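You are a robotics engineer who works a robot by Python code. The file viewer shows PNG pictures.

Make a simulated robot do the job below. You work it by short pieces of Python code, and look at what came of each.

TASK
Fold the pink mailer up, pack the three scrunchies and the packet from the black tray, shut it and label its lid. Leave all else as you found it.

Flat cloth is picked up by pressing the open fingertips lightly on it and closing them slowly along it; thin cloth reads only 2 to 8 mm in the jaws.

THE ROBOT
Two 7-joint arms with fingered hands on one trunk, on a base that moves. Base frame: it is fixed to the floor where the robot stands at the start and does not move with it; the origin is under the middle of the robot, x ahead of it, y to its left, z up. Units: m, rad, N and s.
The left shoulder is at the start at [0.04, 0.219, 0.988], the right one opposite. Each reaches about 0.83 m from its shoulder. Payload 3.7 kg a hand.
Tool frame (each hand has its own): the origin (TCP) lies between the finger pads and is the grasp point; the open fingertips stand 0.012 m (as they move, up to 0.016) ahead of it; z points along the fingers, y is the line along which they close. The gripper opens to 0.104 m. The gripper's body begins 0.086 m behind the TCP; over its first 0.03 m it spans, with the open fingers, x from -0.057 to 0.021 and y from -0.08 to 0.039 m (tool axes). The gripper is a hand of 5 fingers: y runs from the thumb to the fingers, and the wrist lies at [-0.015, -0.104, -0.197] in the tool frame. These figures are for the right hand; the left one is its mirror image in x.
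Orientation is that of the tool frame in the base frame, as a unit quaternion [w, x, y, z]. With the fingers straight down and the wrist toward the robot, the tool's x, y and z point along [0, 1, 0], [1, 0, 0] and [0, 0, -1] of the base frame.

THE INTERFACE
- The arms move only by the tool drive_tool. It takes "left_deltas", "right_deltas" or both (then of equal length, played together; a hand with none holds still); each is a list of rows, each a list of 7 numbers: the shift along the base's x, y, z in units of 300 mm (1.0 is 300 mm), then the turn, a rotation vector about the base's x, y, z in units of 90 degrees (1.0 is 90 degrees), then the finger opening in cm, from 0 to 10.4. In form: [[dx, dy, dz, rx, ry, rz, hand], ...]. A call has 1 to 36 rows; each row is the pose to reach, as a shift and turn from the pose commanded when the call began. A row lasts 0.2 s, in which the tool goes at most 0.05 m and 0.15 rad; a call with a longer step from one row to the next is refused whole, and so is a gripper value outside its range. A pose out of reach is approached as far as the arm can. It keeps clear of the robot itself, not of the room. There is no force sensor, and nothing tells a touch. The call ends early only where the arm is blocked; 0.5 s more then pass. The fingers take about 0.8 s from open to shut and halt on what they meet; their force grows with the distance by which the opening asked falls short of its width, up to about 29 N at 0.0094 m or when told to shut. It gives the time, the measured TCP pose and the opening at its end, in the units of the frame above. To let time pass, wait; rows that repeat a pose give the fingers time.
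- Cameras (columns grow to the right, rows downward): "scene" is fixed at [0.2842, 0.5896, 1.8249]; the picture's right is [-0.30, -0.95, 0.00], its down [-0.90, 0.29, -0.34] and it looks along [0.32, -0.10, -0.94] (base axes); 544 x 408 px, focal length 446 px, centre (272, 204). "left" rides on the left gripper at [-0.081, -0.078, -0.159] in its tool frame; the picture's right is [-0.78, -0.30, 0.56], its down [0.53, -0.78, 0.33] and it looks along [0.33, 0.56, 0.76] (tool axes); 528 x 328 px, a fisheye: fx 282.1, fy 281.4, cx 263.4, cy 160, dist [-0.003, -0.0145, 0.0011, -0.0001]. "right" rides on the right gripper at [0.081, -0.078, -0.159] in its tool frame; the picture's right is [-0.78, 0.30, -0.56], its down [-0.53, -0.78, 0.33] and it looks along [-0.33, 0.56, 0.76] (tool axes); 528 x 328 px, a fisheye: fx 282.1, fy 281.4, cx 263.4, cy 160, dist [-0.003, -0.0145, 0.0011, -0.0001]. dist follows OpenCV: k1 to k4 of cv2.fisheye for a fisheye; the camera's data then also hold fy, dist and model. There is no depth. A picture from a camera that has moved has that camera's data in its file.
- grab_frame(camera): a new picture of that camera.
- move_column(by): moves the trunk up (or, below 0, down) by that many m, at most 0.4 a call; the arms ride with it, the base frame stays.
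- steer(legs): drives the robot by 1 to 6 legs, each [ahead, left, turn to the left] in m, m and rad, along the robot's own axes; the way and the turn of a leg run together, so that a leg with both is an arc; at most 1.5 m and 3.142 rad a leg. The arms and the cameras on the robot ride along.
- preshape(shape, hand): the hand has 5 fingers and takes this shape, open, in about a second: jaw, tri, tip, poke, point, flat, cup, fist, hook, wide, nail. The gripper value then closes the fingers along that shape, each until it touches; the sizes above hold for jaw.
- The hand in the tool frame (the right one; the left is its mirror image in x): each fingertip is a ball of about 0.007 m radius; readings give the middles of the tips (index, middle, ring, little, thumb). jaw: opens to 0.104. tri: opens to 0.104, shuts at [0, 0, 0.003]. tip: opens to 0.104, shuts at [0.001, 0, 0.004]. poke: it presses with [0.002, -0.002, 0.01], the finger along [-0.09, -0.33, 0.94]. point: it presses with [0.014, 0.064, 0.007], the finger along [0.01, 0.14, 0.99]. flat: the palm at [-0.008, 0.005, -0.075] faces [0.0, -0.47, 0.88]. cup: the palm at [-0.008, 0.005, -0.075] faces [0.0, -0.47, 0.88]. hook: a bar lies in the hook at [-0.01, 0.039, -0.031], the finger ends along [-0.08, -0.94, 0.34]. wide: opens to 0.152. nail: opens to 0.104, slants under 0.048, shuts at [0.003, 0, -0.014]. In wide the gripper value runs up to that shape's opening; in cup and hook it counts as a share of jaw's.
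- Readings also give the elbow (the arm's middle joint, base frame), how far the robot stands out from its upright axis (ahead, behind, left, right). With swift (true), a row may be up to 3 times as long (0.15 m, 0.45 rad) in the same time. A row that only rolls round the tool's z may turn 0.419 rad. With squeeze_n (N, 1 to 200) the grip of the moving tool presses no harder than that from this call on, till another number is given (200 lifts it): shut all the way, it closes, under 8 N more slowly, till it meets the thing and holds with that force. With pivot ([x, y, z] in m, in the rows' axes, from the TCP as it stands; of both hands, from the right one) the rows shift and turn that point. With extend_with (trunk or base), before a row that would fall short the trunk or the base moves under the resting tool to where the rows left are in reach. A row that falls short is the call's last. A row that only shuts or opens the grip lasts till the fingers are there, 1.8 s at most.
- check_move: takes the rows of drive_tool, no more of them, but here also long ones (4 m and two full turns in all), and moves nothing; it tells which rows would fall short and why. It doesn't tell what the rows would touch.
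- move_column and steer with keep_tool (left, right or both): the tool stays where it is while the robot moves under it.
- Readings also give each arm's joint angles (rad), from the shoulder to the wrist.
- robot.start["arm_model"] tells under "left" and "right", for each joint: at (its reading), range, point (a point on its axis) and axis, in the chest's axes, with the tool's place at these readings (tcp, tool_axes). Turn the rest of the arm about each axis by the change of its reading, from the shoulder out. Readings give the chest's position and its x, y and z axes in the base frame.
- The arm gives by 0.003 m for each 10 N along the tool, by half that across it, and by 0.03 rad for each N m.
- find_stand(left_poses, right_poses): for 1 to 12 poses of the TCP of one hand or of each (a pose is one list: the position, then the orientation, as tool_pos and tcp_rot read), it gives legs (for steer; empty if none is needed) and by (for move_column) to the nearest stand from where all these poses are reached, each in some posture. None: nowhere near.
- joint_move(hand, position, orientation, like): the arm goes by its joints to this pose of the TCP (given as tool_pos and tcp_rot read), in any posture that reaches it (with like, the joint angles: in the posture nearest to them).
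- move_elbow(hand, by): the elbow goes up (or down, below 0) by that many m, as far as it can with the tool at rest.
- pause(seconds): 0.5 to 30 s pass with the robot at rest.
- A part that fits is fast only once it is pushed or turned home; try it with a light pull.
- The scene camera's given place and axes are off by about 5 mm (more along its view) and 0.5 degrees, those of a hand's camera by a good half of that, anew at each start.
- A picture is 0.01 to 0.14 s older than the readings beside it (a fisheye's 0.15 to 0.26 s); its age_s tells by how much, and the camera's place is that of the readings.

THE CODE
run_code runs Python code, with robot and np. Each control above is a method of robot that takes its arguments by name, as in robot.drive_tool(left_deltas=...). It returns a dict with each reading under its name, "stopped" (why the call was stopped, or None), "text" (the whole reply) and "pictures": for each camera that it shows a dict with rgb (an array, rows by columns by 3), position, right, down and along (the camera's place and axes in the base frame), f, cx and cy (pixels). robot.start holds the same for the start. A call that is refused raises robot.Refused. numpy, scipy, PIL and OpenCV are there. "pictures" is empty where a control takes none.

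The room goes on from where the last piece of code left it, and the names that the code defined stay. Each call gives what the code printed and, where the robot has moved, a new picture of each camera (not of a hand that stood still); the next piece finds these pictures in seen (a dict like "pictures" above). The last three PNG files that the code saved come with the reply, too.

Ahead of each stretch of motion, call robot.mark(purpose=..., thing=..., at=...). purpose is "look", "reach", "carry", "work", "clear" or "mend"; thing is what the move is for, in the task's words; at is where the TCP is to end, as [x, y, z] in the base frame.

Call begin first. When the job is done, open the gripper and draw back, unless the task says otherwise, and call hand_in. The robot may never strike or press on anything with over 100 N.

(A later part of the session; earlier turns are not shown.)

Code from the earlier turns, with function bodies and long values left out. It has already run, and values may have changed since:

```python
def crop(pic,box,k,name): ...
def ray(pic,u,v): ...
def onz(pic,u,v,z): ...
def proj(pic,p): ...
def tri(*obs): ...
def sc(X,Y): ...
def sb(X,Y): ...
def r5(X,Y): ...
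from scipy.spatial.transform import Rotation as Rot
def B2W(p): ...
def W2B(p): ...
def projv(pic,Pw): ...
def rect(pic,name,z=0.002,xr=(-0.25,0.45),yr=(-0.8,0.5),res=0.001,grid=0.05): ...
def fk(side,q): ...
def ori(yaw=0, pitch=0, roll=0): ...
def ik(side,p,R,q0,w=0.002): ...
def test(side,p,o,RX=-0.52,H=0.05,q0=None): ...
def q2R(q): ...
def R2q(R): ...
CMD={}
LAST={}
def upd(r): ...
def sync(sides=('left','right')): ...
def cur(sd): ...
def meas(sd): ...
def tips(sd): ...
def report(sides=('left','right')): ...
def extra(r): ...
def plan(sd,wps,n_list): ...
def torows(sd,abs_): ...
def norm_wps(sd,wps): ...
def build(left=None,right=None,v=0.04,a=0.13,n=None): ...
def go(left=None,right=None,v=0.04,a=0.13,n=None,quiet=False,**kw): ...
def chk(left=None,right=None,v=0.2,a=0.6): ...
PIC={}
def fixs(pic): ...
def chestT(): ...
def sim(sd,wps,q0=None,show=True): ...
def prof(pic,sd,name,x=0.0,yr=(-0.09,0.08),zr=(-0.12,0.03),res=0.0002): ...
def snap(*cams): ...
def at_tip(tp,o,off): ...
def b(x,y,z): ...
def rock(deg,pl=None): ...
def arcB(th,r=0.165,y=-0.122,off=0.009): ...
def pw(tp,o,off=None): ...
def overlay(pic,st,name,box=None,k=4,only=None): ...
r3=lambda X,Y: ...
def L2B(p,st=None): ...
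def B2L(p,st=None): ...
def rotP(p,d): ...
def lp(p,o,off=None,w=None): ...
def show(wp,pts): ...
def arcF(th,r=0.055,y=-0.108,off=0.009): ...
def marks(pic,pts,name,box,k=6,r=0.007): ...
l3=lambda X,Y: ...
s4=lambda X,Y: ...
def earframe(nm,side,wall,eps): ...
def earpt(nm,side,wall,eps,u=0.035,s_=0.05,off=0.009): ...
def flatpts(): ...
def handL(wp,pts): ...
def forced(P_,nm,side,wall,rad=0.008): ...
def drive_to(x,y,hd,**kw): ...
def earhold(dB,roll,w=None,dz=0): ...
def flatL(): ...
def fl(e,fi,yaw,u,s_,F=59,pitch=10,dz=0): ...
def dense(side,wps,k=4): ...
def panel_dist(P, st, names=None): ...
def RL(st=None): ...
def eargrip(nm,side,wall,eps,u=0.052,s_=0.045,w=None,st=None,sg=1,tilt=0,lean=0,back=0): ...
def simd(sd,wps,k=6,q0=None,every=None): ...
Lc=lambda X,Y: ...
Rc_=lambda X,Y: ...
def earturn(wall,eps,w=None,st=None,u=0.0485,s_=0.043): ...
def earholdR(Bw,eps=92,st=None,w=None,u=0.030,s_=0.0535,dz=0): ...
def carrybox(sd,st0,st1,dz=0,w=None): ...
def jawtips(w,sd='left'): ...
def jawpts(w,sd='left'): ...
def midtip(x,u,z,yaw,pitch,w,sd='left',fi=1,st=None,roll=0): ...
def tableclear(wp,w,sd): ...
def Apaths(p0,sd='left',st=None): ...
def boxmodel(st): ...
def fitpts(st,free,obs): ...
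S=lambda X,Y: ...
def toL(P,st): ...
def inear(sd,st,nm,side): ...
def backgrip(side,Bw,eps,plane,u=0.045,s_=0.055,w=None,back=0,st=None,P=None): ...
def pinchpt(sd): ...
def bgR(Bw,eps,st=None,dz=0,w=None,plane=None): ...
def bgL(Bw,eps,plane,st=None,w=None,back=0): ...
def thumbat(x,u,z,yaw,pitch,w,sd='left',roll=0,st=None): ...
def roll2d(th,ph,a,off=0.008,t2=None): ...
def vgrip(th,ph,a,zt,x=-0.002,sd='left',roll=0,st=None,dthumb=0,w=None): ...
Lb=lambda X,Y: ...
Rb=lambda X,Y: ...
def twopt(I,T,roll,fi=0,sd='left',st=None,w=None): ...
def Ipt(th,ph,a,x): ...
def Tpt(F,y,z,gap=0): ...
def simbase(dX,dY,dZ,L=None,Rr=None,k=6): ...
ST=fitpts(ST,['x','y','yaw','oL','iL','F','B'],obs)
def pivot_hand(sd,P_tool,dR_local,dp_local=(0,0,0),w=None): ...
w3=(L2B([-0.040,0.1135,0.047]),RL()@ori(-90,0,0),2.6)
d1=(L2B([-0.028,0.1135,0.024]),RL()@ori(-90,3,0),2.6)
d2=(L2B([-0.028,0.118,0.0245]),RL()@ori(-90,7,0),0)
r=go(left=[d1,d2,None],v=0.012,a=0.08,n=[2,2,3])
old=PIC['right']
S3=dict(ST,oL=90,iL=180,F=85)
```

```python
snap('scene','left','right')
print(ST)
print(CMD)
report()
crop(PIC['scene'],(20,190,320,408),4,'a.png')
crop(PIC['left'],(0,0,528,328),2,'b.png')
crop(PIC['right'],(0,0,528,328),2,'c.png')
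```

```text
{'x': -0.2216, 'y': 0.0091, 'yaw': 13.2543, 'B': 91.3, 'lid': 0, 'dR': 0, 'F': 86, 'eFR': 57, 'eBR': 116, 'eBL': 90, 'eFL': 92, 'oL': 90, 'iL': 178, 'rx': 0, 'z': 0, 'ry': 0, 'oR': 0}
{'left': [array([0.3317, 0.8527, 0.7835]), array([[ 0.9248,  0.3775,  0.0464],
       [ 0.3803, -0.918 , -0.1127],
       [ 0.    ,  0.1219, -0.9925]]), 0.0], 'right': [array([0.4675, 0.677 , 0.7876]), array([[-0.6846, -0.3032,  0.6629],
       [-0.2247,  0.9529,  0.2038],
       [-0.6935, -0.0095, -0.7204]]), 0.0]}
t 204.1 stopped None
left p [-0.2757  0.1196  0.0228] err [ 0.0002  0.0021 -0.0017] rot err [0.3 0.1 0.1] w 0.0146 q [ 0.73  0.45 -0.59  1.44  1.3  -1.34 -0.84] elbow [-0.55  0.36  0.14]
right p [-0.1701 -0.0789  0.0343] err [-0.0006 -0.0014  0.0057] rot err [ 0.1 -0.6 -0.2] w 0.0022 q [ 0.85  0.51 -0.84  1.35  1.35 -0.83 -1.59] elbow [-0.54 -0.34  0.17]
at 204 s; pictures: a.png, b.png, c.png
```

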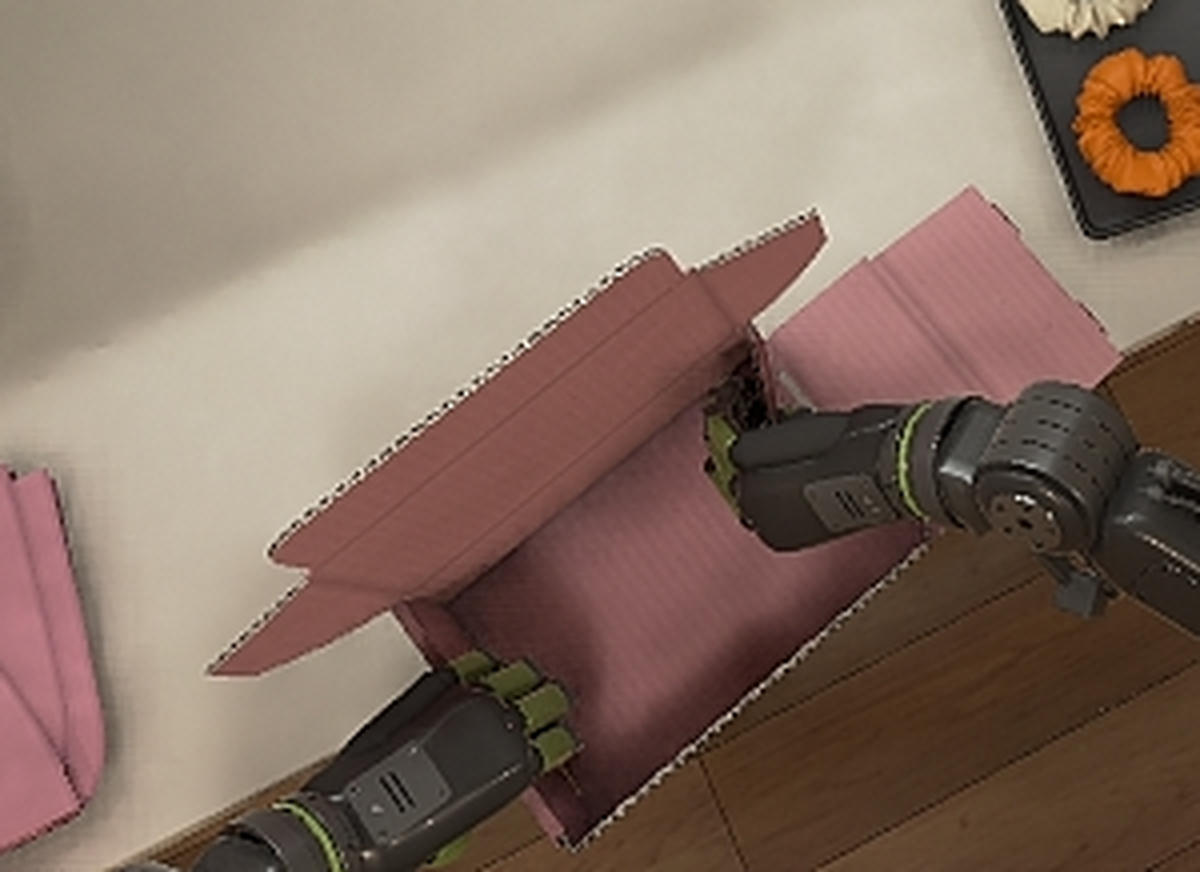

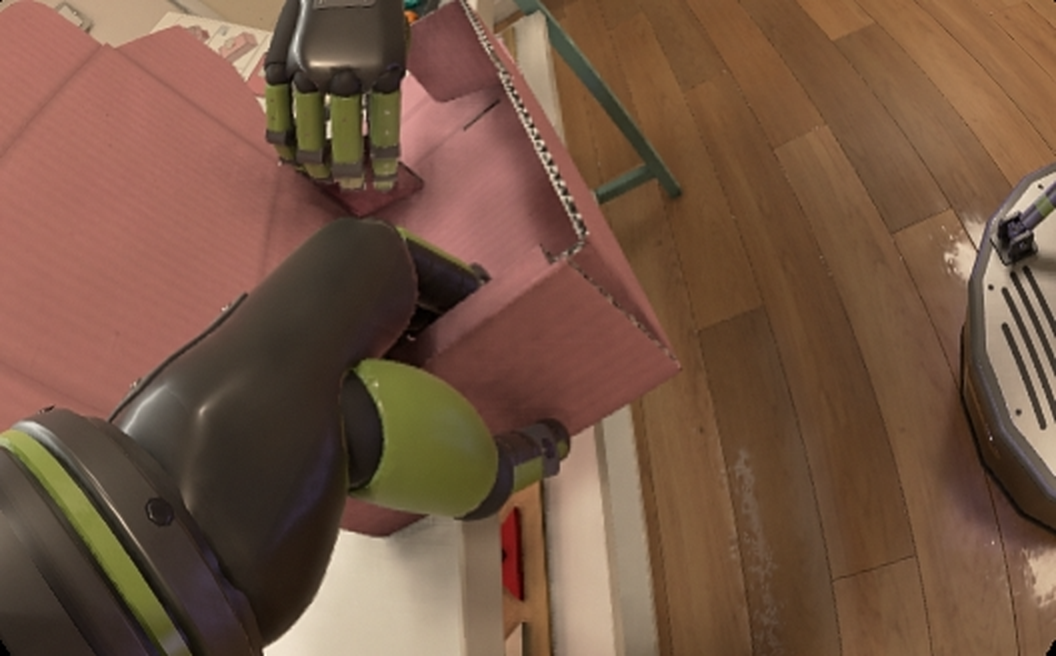

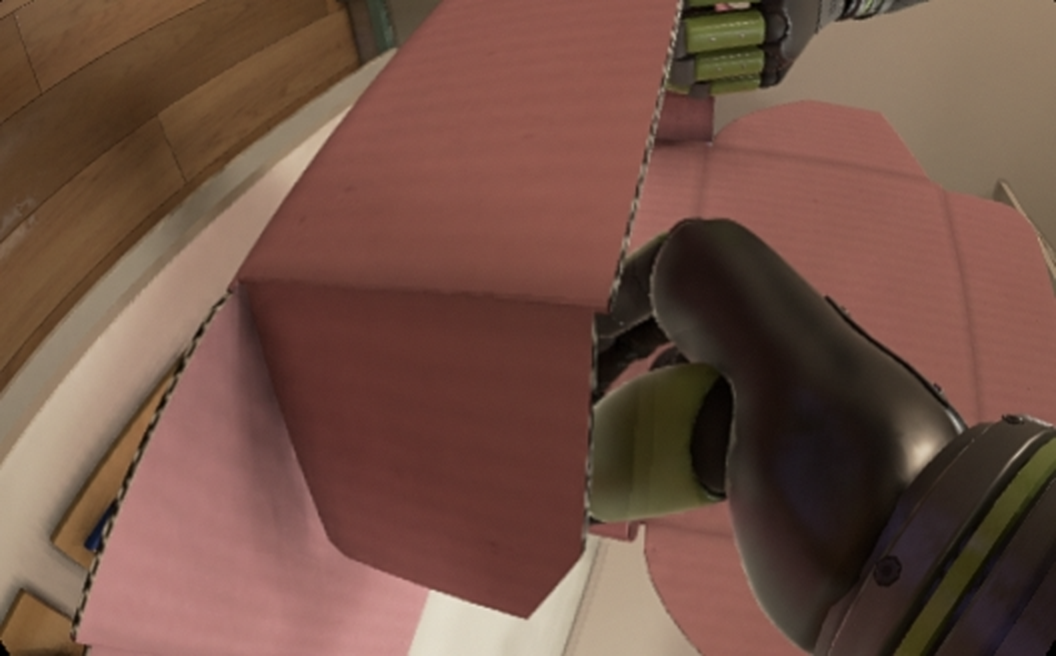

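```python
for psi,cx,cy in [(-20,-0.20,0.015),(-16,-0.205,0.015),(-25,-0.195,0.015)]:
    S1=dict(ST,x=cx,y=cy,yaw=psi)
    print(psi,[round((-0.22-cx+y*np.sin(np.radians(psi)))/np.cos(np.radians(psi)),3) for y in (.1195,-.1195,-.24)])
    simd('left',[carrybox('left',ST,S1)])
crop(PIC['left'],(230,90,330,170),10,'a.png')
```

```text
-20 [np.float64(-0.065), np.float64(0.022), np.float64(0.066)]
left [-0.186  0.135  0.024] [ 1.31  0.06 -0.67  0.13  1.39 -1.6  -1.94] e 0.022 elb [-0.45  0.24  0.28] wr [-0.16  0.25  0.22]
-16 [np.float64(-0.05), np.float64(0.019), np.float64(0.053)]
left [-0.199  0.136  0.024] [ 1.3   0.07 -0.67  0.13  1.41 -1.6  -1.88] e 0.008 elb [-0.45  0.25  0.28] wr [-0.16  0.25  0.21]
-25 [np.float64(-0.083), np.float64(0.028), np.float64(0.084)]
left [-0.171  0.134  0.024] [ 1.32  0.05 -0.69  0.13  1.38 -1.59 -2.  ] e 0.0384 elb [-0.45  0.24  0.28] wr [-0.16  0.24  0.22]
at 204 s; pictures: a.png
```

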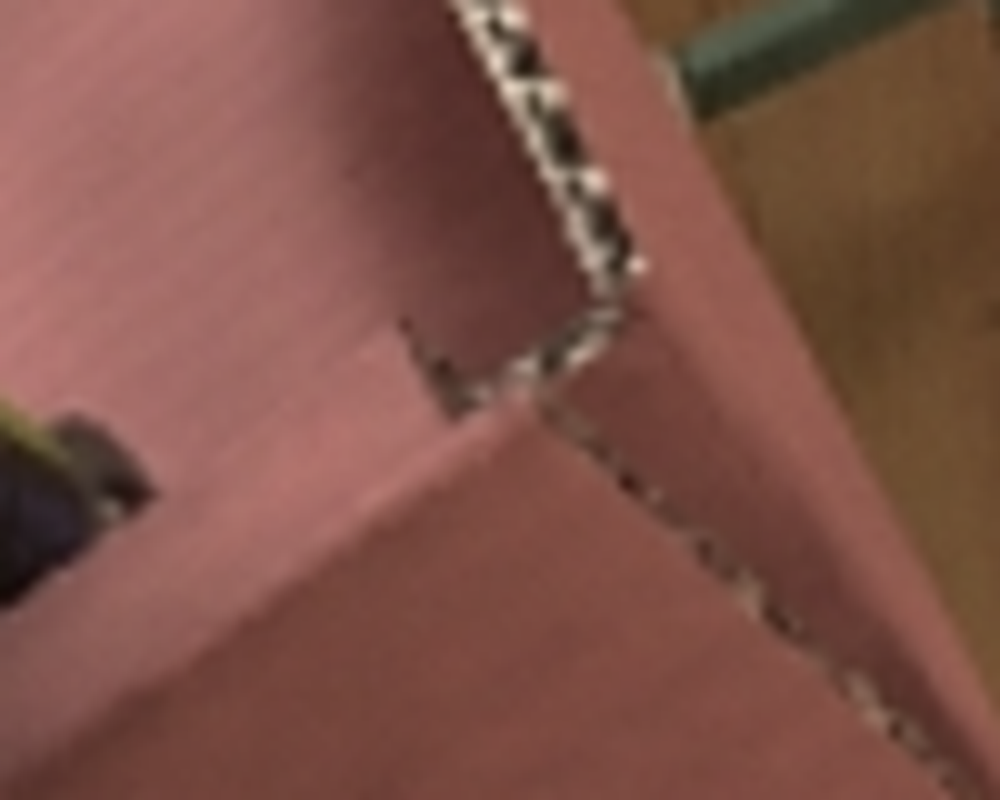

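```python
print({k:v for k,v in LAST.items() if k.startswith(('stands','trunk','robot','chest p'))})
def rollpath(st,sd='right'):
    A=[(0,-0.19,0.03,-82,50,8),(0,-0.19,-0.04,-82,53,8),(0,-0.165,-0.055,-82,53,8),(0.003,-0.125,-0.057,-82,53,8),(0.003,-0.122,-0.02,-84,55,8),(0.003,-0.113,0.025,-86,55,8),(0.003,-0.098,0.058,-88,55,8),(0.003,-0.072,0.074,-90,55,8),(0,-0.05,0.092,-90,55,8),(0,-0.026,0.102,-90,55,8),(0,0.013,0.135,-90,52,7.2),(0,0.04,0.08,-90,35,6),(0,0.02,0.04,-90,5,3),(-0.01,0.012,0.02,-90,5,0)]
    return [midtip(*a,sd=sd,st=st) for a in A]
S1=dict(ST,x=-0.205,y=0.015,yaw=-17)
for d in [(0.07,0.0,0.0),(0.08,0.03,0.06)]:
    print('base',d)
    simbase(*d,L=[carrybox('left',ST,S1)],Rr=[midtip(-0.02,-0.05,0.15,-80,40,6,sd='right',st=S1)]+rollpath(S1))
print([tableclear(w,8,'right') for w in rollpath(S1)[:6]])
```

```text
{'trunk travel left (down, up)': [-0.341, 0.131], 'robot x, y, heading': [-0.17, 0.6724, 0.159], 'stands out': [0.66, 0.379, 0.424, 0.44], 'chest position': [-0.1684, 0.6738, 1.1039]}
base (0.07, 0.0, 0.0)
left [-0.276  0.118  0.024] [ 0.56  0.56 -0.56  1.76  1.28 -1.32 -0.7 ] e 0.0 elb [-0.53  0.4   0.12] wr [-0.29  0.25  0.21]
right [-0.17  -0.078  0.029] [ 0.71  0.64 -0.85  1.67  1.2  -0.8  -1.36] e 0.0 elb [-0.51 -0.38  0.15] wr [-0.28 -0.2   0.18]
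left [-0.197  0.136  0.024] [ 0.96  0.33 -0.66  0.96  1.49 -1.66 -1.48] e 0.0 elb [-0.43  0.33  0.19] wr [-0.15  0.25  0.21]
right [-0.298 -0.164  0.129] [ 0.15  1.05 -0.27  1.98  2.12 -0.7  -1.09] e 0.0 elb [-0.64 -0.47  0.19] wr [-0.38 -0.35  0.21]
right [-0.32  -0.306 -0.003] [-0.    0.82 -0.02  1.24  2.42 -1.36 -1.81] e 0.0 elb [-0.67 -0.43  0.13] wr [-0.4  -0.51  0.04]
right [-0.319 -0.305 -0.075] [ 0.16  0.68 -0.11  0.85  2.37 -1.53 -2.03] e 0.0 elb [-0.63 -0.4   0.1 ] wr [-0.4  -0.51 -0.04]
right [-0.311 -0.281 -0.09 ] [ 0.18  0.63 -0.14  0.84  2.34 -1.5  -2.05] e 0.0 elb [-0.62 -0.39  0.09] wr [-0.39 -0.49 -0.05]
right [-0.297 -0.244 -0.092] [ 0.18  0.58 -0.16  0.91  2.32 -1.41 -2.03] e 0.0 elb [-0.62 -0.37  0.08] wr [-0.38 -0.45 -0.06]
right [-0.295 -0.24  -0.056] [ 0.16  0.61 -0.15  1.03  2.35 -1.4  -1.95] e 0.0 elb [-0.63 -0.38  0.09] wr [-0.37 -0.45 -0.03]
right [-0.291 -0.233 -0.011] [ 0.14  0.67 -0.14  1.2   2.36 -1.35 -1.82] e 0.0 elb [-0.63 -0.4   0.1 ] wr [-0.36 -0.44  0.02]
right [-0.286 -0.219  0.022] [ 0.16  0.7  -0.15  1.31  2.36 -1.31 -1.72] e 0.0 elb [-0.63 -0.4   0.1 ] wr [-0.34 -0.43  0.05]
right [-0.277 -0.195  0.038] [ 0.2   0.68 -0.19  1.35  2.33 -1.28 -1.67] e 0.0 elb [-0.62 -0.4   0.1 ] wr [-0.33 -0.41  0.07]
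right [-0.274 -0.173  0.056] [ 0.21  0.68 -0.2   1.44  2.31 -1.2  -1.61] e 0.0 elb [-0.62 -0.4   0.1 ] wr [-0.32 -0.39  0.08]
right [-0.267 -0.15   0.066] [ 0.24  0.66 -0.23  1.49  2.28 -1.14 -1.56] e 0.0 elb [-0.61 -0.39  0.1 ] wr [-0.32 -0.37  0.09]
right [-0.255 -0.112  0.104] [ 0.33  0.67 -0.32  1.62  2.18 -1.   -1.37] e 0.0 elb [-0.59 -0.39  0.11] wr [-0.31 -0.33  0.14]
right [-0.248 -0.089  0.062] [ 0.48  0.71 -0.55  1.65  1.88 -0.92 -1.11] e 0.0 elb [-0.56 -0.4   0.13] wr [-0.29 -0.28  0.16]
right [-0.251 -0.098  0.042] [ 0.79  0.7  -0.83  1.71  1.41 -1.16 -0.59] e 0.0 elb [-0.5  -0.4   0.18] wr [-0.27 -0.22  0.23]
right [-0.259 -0.089  0.023] [ 0.76  0.69 -0.85  1.72  1.37 -1.12 -0.59] e 0.0 elb [-0.5  -0.39  0.17] wr [-0.28 -0.21  0.21]
base (0.08, 0.03, 0.06)
left [-0.276  0.118  0.024] [ 0.48  0.49 -0.63  1.69  1.18 -1.2  -0.75] e 0.0 elb [-0.53  0.41  0.16] wr [-0.29  0.25  0.21]
right [-0.17  -0.078  0.029] [ 0.59  0.68 -0.85  1.58  1.31 -0.68 -1.57] e 0.0 elb [-0.52 -0.36  0.2 ] wr [-0.28 -0.2   0.18]
left [-0.197  0.136  0.024] [ 0.89  0.26 -0.7   0.89  1.44 -1.55 -1.55] e 0.0 elb [-0.43  0.34  0.22] wr [-0.15  0.25  0.21]
right [-0.298 -0.164  0.129] [ 0.01  1.04 -0.25  1.85  2.29 -0.75 -1.41] e 0.0 elb [-0.66 -0.44  0.24] wr [-0.38 -0.35  0.21]
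right [-0.32  -0.306 -0.003] [ 0.13  0.79 -0.18  0.88  2.46 -1.52 -2.02] e 0.0 elb [-0.63 -0.39  0.18] wr [-0.4  -0.51  0.04]
right [-0.319 -0.305 -0.075] [ 0.49  0.6  -0.32  0.13  2.33 -1.8  -2.37] e 0.0092 elb [-0.54 -0.34  0.18] wr [-0.41 -0.5  -0.03]
right [-0.311 -0.281 -0.09 ] [ 0.49  0.55 -0.35  0.13  2.34 -1.75 -2.39] e 0.0103 elb [-0.53 -0.33  0.17] wr [-0.4  -0.48 -0.04]
right [-0.297 -0.244 -0.092] [ 0.52  0.49 -0.37  0.13  2.35 -1.71 -2.39] e 0.0039 elb [-0.52 -0.32  0.17] wr [-0.38 -0.45 -0.05]
right [-0.295 -0.24  -0.056] [ 0.37  0.57 -0.33  0.5   2.41 -1.63 -2.22] e 0.0 elb [-0.56 -0.34  0.16] wr [-0.37 -0.45 -0.03]
right [-0.291 -0.233 -0.011] [ 0.25  0.66 -0.29  0.84  2.45 -1.5  -2.05] e 0.0 elb [-0.6  -0.36  0.16] wr [-0.36 -0.44  0.02]
right [-0.286 -0.219  0.022] [ 0.22  0.7  -0.28  1.01  2.46 -1.44 -1.95] e 0.0 elb [-0.6  -0.37  0.17] wr [-0.34 -0.43  0.05]
right [-0.277 -0.195  0.038] [ 0.25  0.7  -0.31  1.09  2.44 -1.39 -1.9 ] e 0.0 elb [-0.6  -0.37  0.17] wr [-0.33 -0.41  0.07]
right [-0.274 -0.173  0.056] [ 0.23  0.7  -0.31  1.21  2.43 -1.3  -1.84] e 0.0 elb [-0.6  -0.37  0.17] wr [-0.32 -0.39  0.08]
right [-0.267 -0.15   0.066] [ 0.24  0.69 -0.33  1.27  2.41 -1.24 -1.8 ] e 0.0 elb [-0.6  -0.37  0.17] wr [-0.32 -0.37  0.09]
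right [-0.255 -0.112  0.104] [ 0.28  0.71 -0.38  1.46  2.34 -1.06 -1.63] e 0.0 elb [-0.59 -0.37  0.17] wr [-0.31 -0.33  0.14]
right [-0.248 -0.089  0.062] [ 0.41  0.75 -0.6   1.53  2.05 -0.9  -1.38] e 0.0 elb [-0.57 -0.38  0.19] wr [-0.29 -0.28  0.16]
right [-0.251 -0.098  0.042] [ 0.71  0.78 -0.91  1.65  1.47 -1.01 -0.75] e 0.0 elb [-0.51 -0.38  0.23] wr [-0.27 -0.22  0.23]
right [-0.259 -0.089  0.023] [ 0.68  0.76 -0.93  1.65  1.44 -0.97 -0.75] e 0.0 elb [-0.52 -0.38  0.23] wr [-0.28 -0.21  0.21]
[(np.float64(0.062), 21, np.float64(0.077), 21), (np.float64(0.047), 21, np.float64(0.081), 22), (np.float64(0.04), 21, np.float64(0.078), 24), (np.float64(0.026), 21, np.float64(0.065), 25), (np.float64(0.024), 21, np.float64(0.059), 24), (np.float64(0.038), 14, np.float64(0.059), 24)]
at 204 s; pictures: none, as the robot has not moved
```

```python
p,R,_=cur('right')
W=[(p+[0,0,0.008],R,2.5),(p+[0,0,0.02]-0.075*R[:,2],R,3.5),(np.array([-0.383,-0.15,0.15]),ori(63,35,0),6)]
simd('right',W)
P,Rd=jawpts(3.5,'right')
for w in dense('right',W[1:],4): print(panel_dist(handL((w[0],w[1]),P),ST,['F','eFR','lid','dR']) if 'F' in boxmodel(ST) else list(boxmodel(ST)))
```

```text
right [-0.17  -0.078  0.037] [ 0.86  0.5  -0.85  1.34  1.34 -0.83 -1.58] e 0.0 elb [-0.53 -0.34  0.17] wr [-0.28 -0.2   0.19]
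right [-0.221 -0.085  0.103] [ 0.86  0.65 -0.82  1.68  1.27 -0.93 -1.3 ] e 0.0 elb [-0.55 -0.38  0.18] wr [-0.33 -0.21  0.26]
right [-0.383 -0.15   0.15 ] [ 0.24  1.14 -0.33  2.1   1.97 -0.66 -0.83] e 0.0 elb [-0.71 -0.49  0.22] wr [-0.46 -0.33  0.25]
{'F': (0.036, 28), 'eFR': (0.034, 28), 'lid': (0.108, 21), 'dR': (0.111, 21)}
{'F': (0.052, 28), 'eFR': (0.053, 28), 'lid': (0.146, 21), 'dR': (0.146, 21)}
{'F': (0.088, 7), 'eFR': (0.091, 14), 'lid': (0.185, 21), 'dR': (0.185, 21)}
{'F': (0.118, 14), 'eFR': (0.119, 14), 'lid': (0.227, 21), 'dR': (0.225, 21)}
at 204 s; pictures: none, as the robot has not moved
```

```python
robot.mark(purpose='clear',thing='back right ear of the pink mailer',at=list(map(float,B2W(W[-1][0]))))
go(right=W,v=[0.01,0.03,0.045],n=[2,None,None])
robot.mark(purpose='carry',thing='pink mailer',at=list(map(float,CMD['left'][0])))
pl0=meas('left')
drive_to(-0.70,0.019,0,keep_tool='left')
report()
print('left moved',meas('left')[0]-pl0[0],np.degrees(Rot.from_matrix(meas('left')[1]@pl0[1].T).as_rotvec()))
snap('scene','left','right')
overlay(PIC['scene'],dict(ST,eBR=60),'a.png',(20,190,320,408),4)
crop(PIC['left'],(0,0,528,328),2,'b.png')
crop(PIC['right'],(0,0,528,328),2,'c.png')
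```

```text
>> right joints allow a turn about the tool's z of: [0.175, -2.967]
t 207.3 stopped None
right p [-0.3869 -0.1518  0.1502] err [-0.0039 -0.0018  0.0002] rot err [-0.  -0.1 -0.2] w 0.06 q [ 0.23  1.18 -0.32  2.11  2.   -0.64 -0.85] elbow [-0.71 -0.49  0.22]
None [-0.6957  0.0214] 0.06732472209317175
t 210.0 stopped None
left p [-0.2767  0.1155  0.0248] err [0. 0. 0.] rot err [0. 0. 0.] w 0.012 q [ 0.5   0.6  -0.56  1.89  1.26 -1.31 -0.62] elbow [-0.52  0.41  0.12]
right p [-0.2868 -0.154   0.1506] err [0. 0. 0.] rot err [0. 0. 0.] w 0.06 q [ 0.23  1.17 -0.33  2.1   2.   -0.65 -0.85] elbow [-0.61 -0.49  0.22]
left moved [-0.0011 -0.0013  0.0003] [-0.0042  0.1143 -0.0066]
at 210 s; pictures: scene, right, left, a.png, b.png, c.png
```

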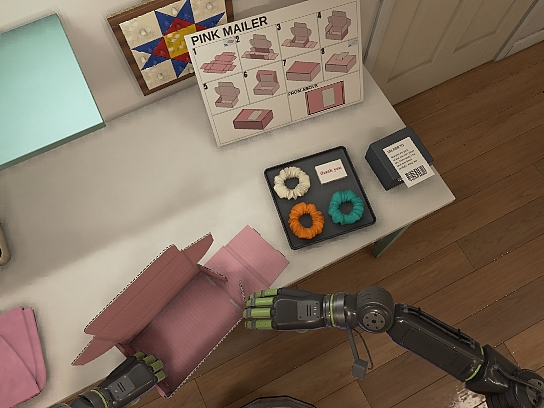

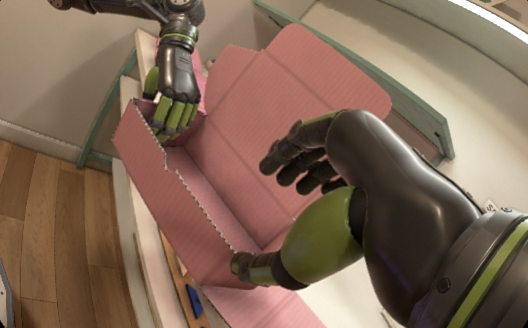

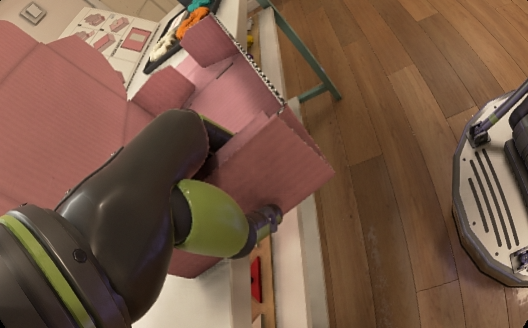

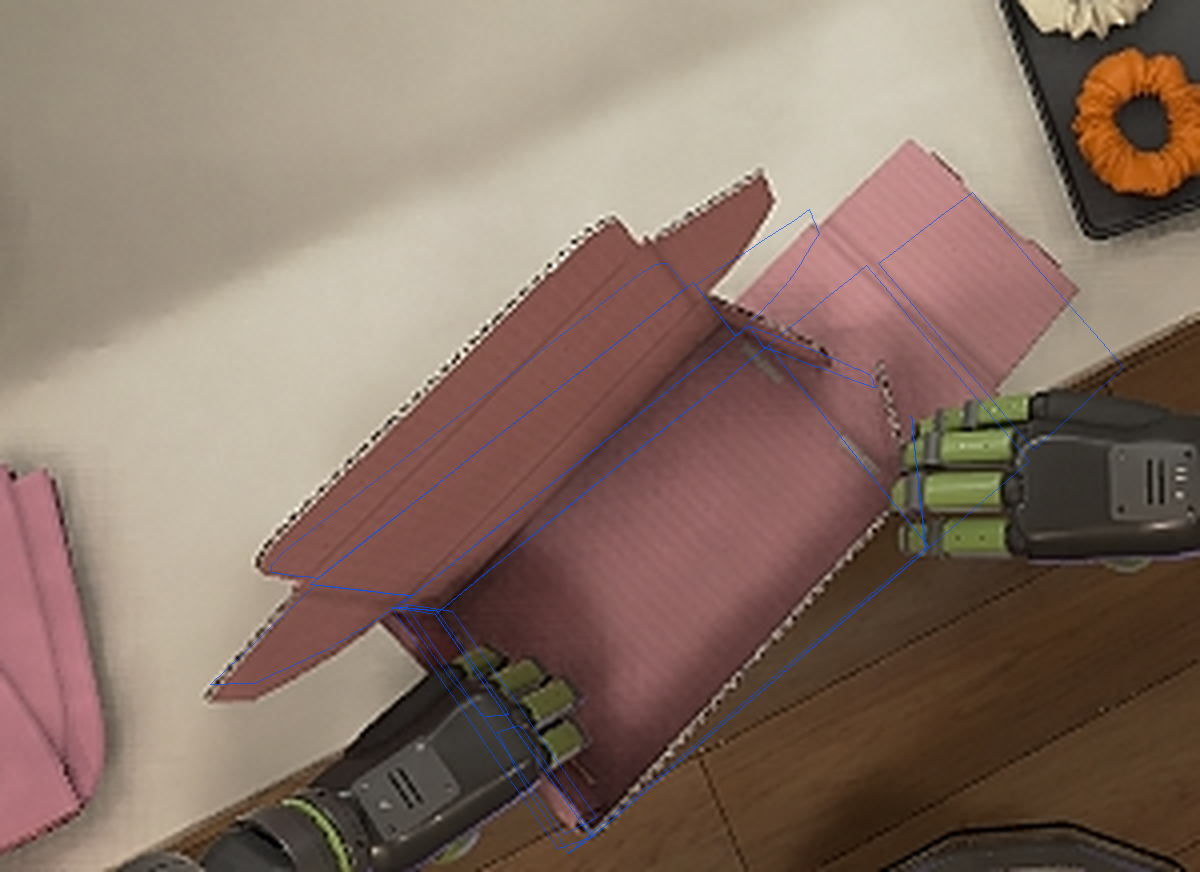

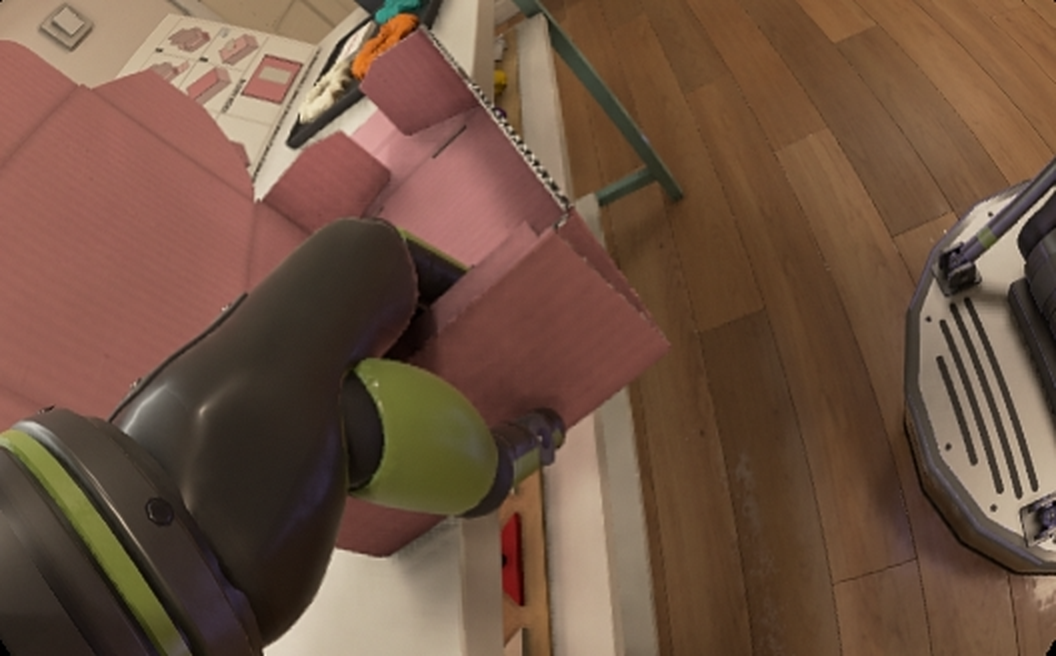

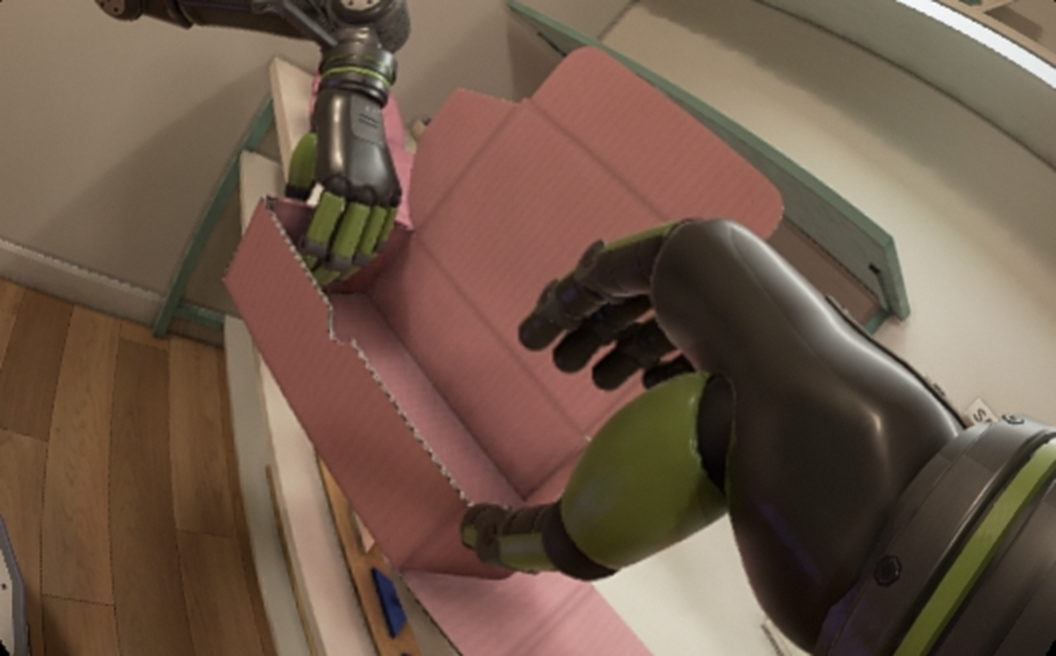

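```python
for k,v in boxmodel(dict(ST,eBR=60)).items(): print(k,B2L(v).round(4).tolist())
```

```text
base [[-0.0765, -0.1195, 0.001], [0.0765, -0.1195, 0.001], [0.0765, 0.1195, 0.001], [-0.0765, 0.1195, 0.001]]
F [[-0.0765, -0.117, 0.001], [-0.0765, 0.117, 0.001], [-0.0817, 0.117, 0.0753], [-0.0817, -0.117, 0.0753]]
eFL [[-0.0768, 0.117, 0.005], [-0.008, 0.1146, 0.0098], [-0.0052, 0.1145, 0.013], [-0.0087, 0.1145, 0.0629], [-0.0345, 0.1154, 0.0741], [-0.0816, 0.117, 0.0738]]
eFR [[-0.0768, -0.117, 0.005], [-0.0191, -0.1546, 0.009], [-0.0168, -0.1562, 0.0122], [-0.0202, -0.1562, 0.0621], [-0.0421, -0.1426, 0.0736], [-0.0816, -0.117, 0.0738]]
B [[0.0765, -0.117, 0.001], [0.0765, 0.117, 0.001], [0.0748, 0.117, 0.0755], [0.0748, -0.117, 0.0755]]
eBL [[0.0764, 0.117, 0.005], [0.0074, 0.117, 0.0034], [0.0044, 0.117, 0.0064], [0.0032, 0.117, 0.0564], [0.0279, 0.117, 0.0699], [0.0748, 0.117, 0.074]]
eBR [[0.0764, -0.117, 0.005], [0.0167, -0.1515, 0.0036], [0.014, -0.153, 0.0066], [0.0129, -0.153, 0.0566], [0.0342, -0.1405, 0.0701], [0.0748, -0.117, 0.074]]
lid [[0.0748, -0.108, 0.0755], [0.0748, 0.108, 0.0755], [0.0714, 0.108, 0.2254], [0.0714, -0.108, 0.2254]]
dL [[0.0748, 0.108, 0.0775], [0.0746, 0.128, 0.0835], [0.0742, 0.152, 0.1035], [0.0733, 0.175, 0.1435], [0.0721, 0.175, 0.1954], [0.0716, 0.108, 0.2184]]
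dR [[0.0748, -0.108, 0.0775], [0.0746, -0.128, 0.0835], [0.0742, -0.152, 0.1035], [0.0733, -0.175, 0.1435], [0.0721, -0.175, 0.1954], [0.0716, -0.108, 0.2184]]
tuck [[0.0714, -0.104, 0.2254], [0.0714, 0.104, 0.2254], [0.0702, 0.104, 0.2804], [0.07, 0.1, 0.2894], [0.0699, 0.091, 0.2934], [0.0699, -0.091, 0.2934], [0.07, -0.1, 0.2894], [0.0702, -0.104, 0.2804]]
oL [[-0.0765, 0.1195, 0.001], [0.0765, 0.1195, 0.001], [0.0765, 0.1195, 0.0765], [-0.0765, 0.1195, 0.0765]]
iL [[-0.073, 0.113, 0.0766], [0.073, 0.113, 0.0766], [0.0705, 0.1105, 0.0047], [-0.0705, 0.1105, 0.0047]]
oR [[-0.0765, -0.1195, 0.001], [0.0765, -0.1195, 0.001], [0.0765, -0.195, 0.001], [-0.0765, -0.195, 0.001]]
iR [[-0.073, -0.2015, 0.001], [0.073, -0.2015, 0.001], [0.0705, -0.2735, 0.001], [-0.0705, -0.2735, 0.001]]
at 210 s; pictures: none, as the robot has not moved
```

```python
obs=[(*S(910,140),'iR',2),(*S(1078,289),'iR',3),(*S(762,170),'dR',4),(*S(207,696),'dL',4),(*S(594,828),'F',2),
(*Lc(669,346),'oL',0),(*Lc(556,230),'oL',3),(*Lc(573,205),'F',2),(*Lc(424,28),'F',3),(*Lc(388,555),'oL',1),
(*Rc_(224,277),'F',1),(*Rc_(266,197),'F',2),(*Rc_(401,571),'F',0),(*Rc_(528,100),'lid',2),(*Rc_(460,90),'dL',4)]
S2=fitpts(dict(ST,yaw=21,eBR=62),['x','y','z','yaw','rx','ry','B','F','oL'],obs)
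S3=fitpts(dict(ST,yaw=21,eBR=62),['x','y','yaw','B','F','oL'],obs)
overlay(PIC['scene'],S2,'a.png',(20,190,320,408),4)
overlay(PIC['left'],S2,'b.png',(130,0,400,300),4)
print(B2L(tips('left'),S3).round(4))
```

```text
{'x': -0.2097, 'y': 0.009, 'z': 0.0018, 'yaw': 21.3713, 'rx': 1.2915, 'ry': -0.6324, 'B': 89.4462, 'F': 84.6072, 'oL': 87.6159} res [-0.1  1.4  0.5  1.3 -2.2 -3.   1.1  1.8  2.1  3.1  0.3 -0.5 -0.6  0.4 -1.6 -0.  -0.6 -0.5 -1.5  0.  -0.   3.1 -2.9  1.9 -4.3 -1.  -0.   0.8 -0.7
 -0.8]
{'x': -0.2084, 'y': 0.0067, 'yaw': 21.3496, 'B': 89.5566, 'F': 84.244, 'oL': 90.4696} res [ 0.5  0.1  1.2  0.  -3.6 -3.2  1.1  1.7  2.5  2.4  0.1 -0.5 -1.8  1.   0.2  3.9 -2.1 -1.2  2.  -1.3 -0.1  6.1 -3.4  4.5 -2.1  0.1 -2.2  2.9 -2.9
  2.1]
[[-0.0317  0.1114  0.0245]
 [-0.0153  0.1099  0.0237]
 [ 0.0017  0.1096  0.0271]
 [ 0.0164  0.1076  0.0397]
 [-0.0249  0.1303  0.0229]]
at 210 s; pictures: a.png, b.png
```

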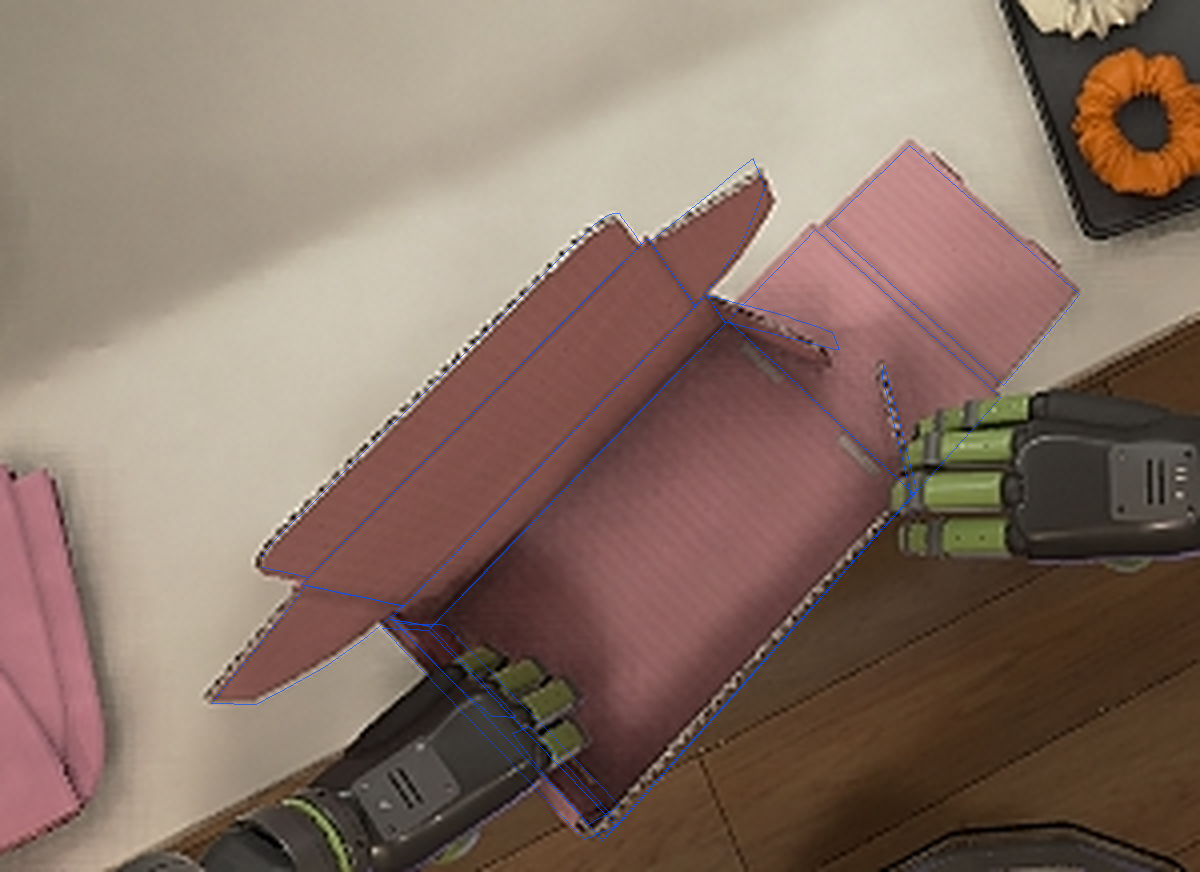

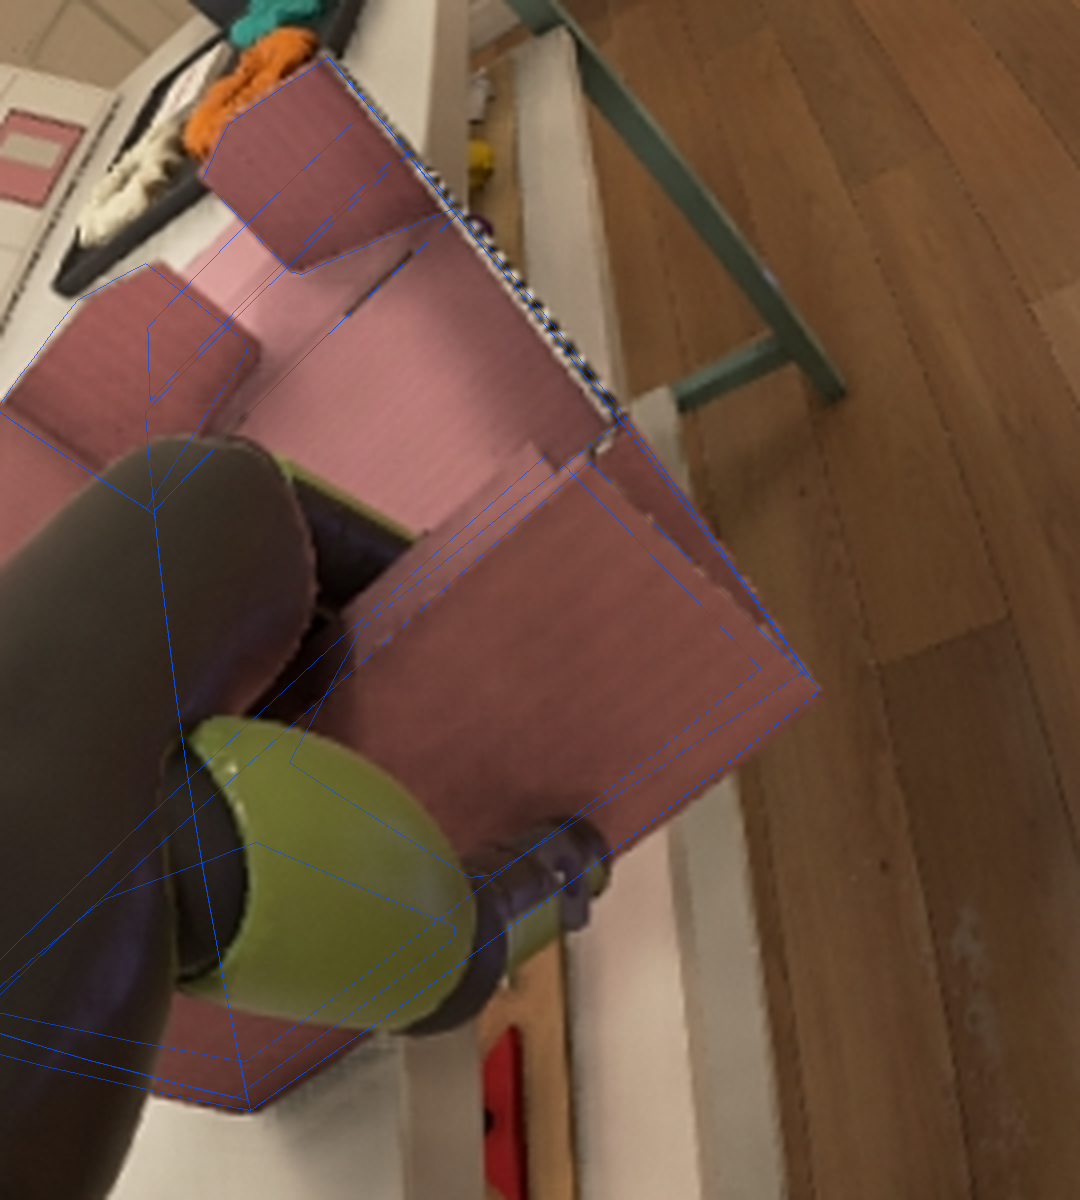

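```python
ST.update({k:S2[k] for k in ('x','y','yaw','B','F')},eBR=67,oL=90)
S1=dict(ST,x=-0.207,y=0.02,yaw=-17)
W=[]
for t in np.linspace(0,1,6)[1:]:
    s=dict(ST,x=ST['x']+(S1['x']-ST['x'])*t,y=ST['y']+(S1['y']-ST['y'])*min(1,2*t),yaw=ST['yaw']+(S1['yaw']-ST['yaw'])*t)
    W.append(carrybox('left',ST,s))
    P,Rd=jawpts(6,'right');c=cur('right');print(panel_dist(B2L(c[0]+P@c[1].T),s,['F','dR','lid','eBR']))
simd('left',W)
robot.mark(purpose='carry',thing='pink mailer',at=list(map(float,B2W(W[-1][0]))))
go(left=W,v=0.015,a=0.07)
snap('scene','left','right')
overlay(PIC['scene'],S1,'a.png',(20,190,320,408),4)
crop(PIC['left'],(0,0,528,328),2,'b.png')
crop(PIC['right'],(0,0,528,328),2,'c.png')
```

```text
{'F': (0.088, 28), 'eBR': (0.142, 14), 'lid': (0.155, 21), 'dR': (0.147, 21)}
{'F': (0.092, 28), 'eBR': (0.132, 14), 'lid': (0.141, 21), 'dR': (0.127, 21)}
{'F': (0.099, 0), 'eBR': (0.123, 14), 'lid': (0.124, 21), 'dR': (0.105, 21)}
{'F': (0.107, 0), 'eBR': (0.115, 14), 'lid': (0.107, 21), 'dR': (0.081, 21)}
{'F': (0.117, 0), 'eBR': (0.108, 14), 'lid': (0.09, 21), 'dR': (0.058, 21)}
left [-0.261  0.128  0.025] [ 0.57  0.59 -0.56  1.74  1.38 -1.38 -0.83] e 0.0 elb [-0.5   0.4   0.13] wr [-0.26  0.26  0.21]
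left [-0.245  0.138  0.025] [ 0.65  0.56 -0.58  1.59  1.47 -1.47 -1.02] e 0.0 elb [-0.48  0.39  0.14] wr [-0.23  0.26  0.21]
left [-0.228  0.144  0.025] [ 0.75  0.51 -0.61  1.43  1.51 -1.57 -1.19] e 0.0 elb [-0.46  0.38  0.15] wr [-0.19  0.27  0.21]
left [-0.211  0.146  0.025] [ 0.84  0.45 -0.65  1.24  1.54 -1.66 -1.36] e 0.0 elb [-0.43  0.36  0.16] wr [-0.16  0.26  0.21]
left [-0.193  0.145  0.025] [ 0.95  0.37 -0.69  1.03  1.54 -1.74 -1.55] e 0.0 elb [-0.41  0.34  0.18] wr [-0.13  0.25  0.21]
>> left joints allow a turn about the tool's z of: [1.571, -2.793]
t 213.2 stopped None
left p [-0.1952  0.146   0.0253] err [-0.0017  0.0009  0.0005] rot err [ 0.1  0.1 -0.1] w 0.0104 q [ 0.95  0.38 -0.7   1.05  1.54 -1.74 -1.53] elbow [-0.41  0.34  0.18]
at 213 s; pictures: scene, left, a.png, b.png, c.png
```

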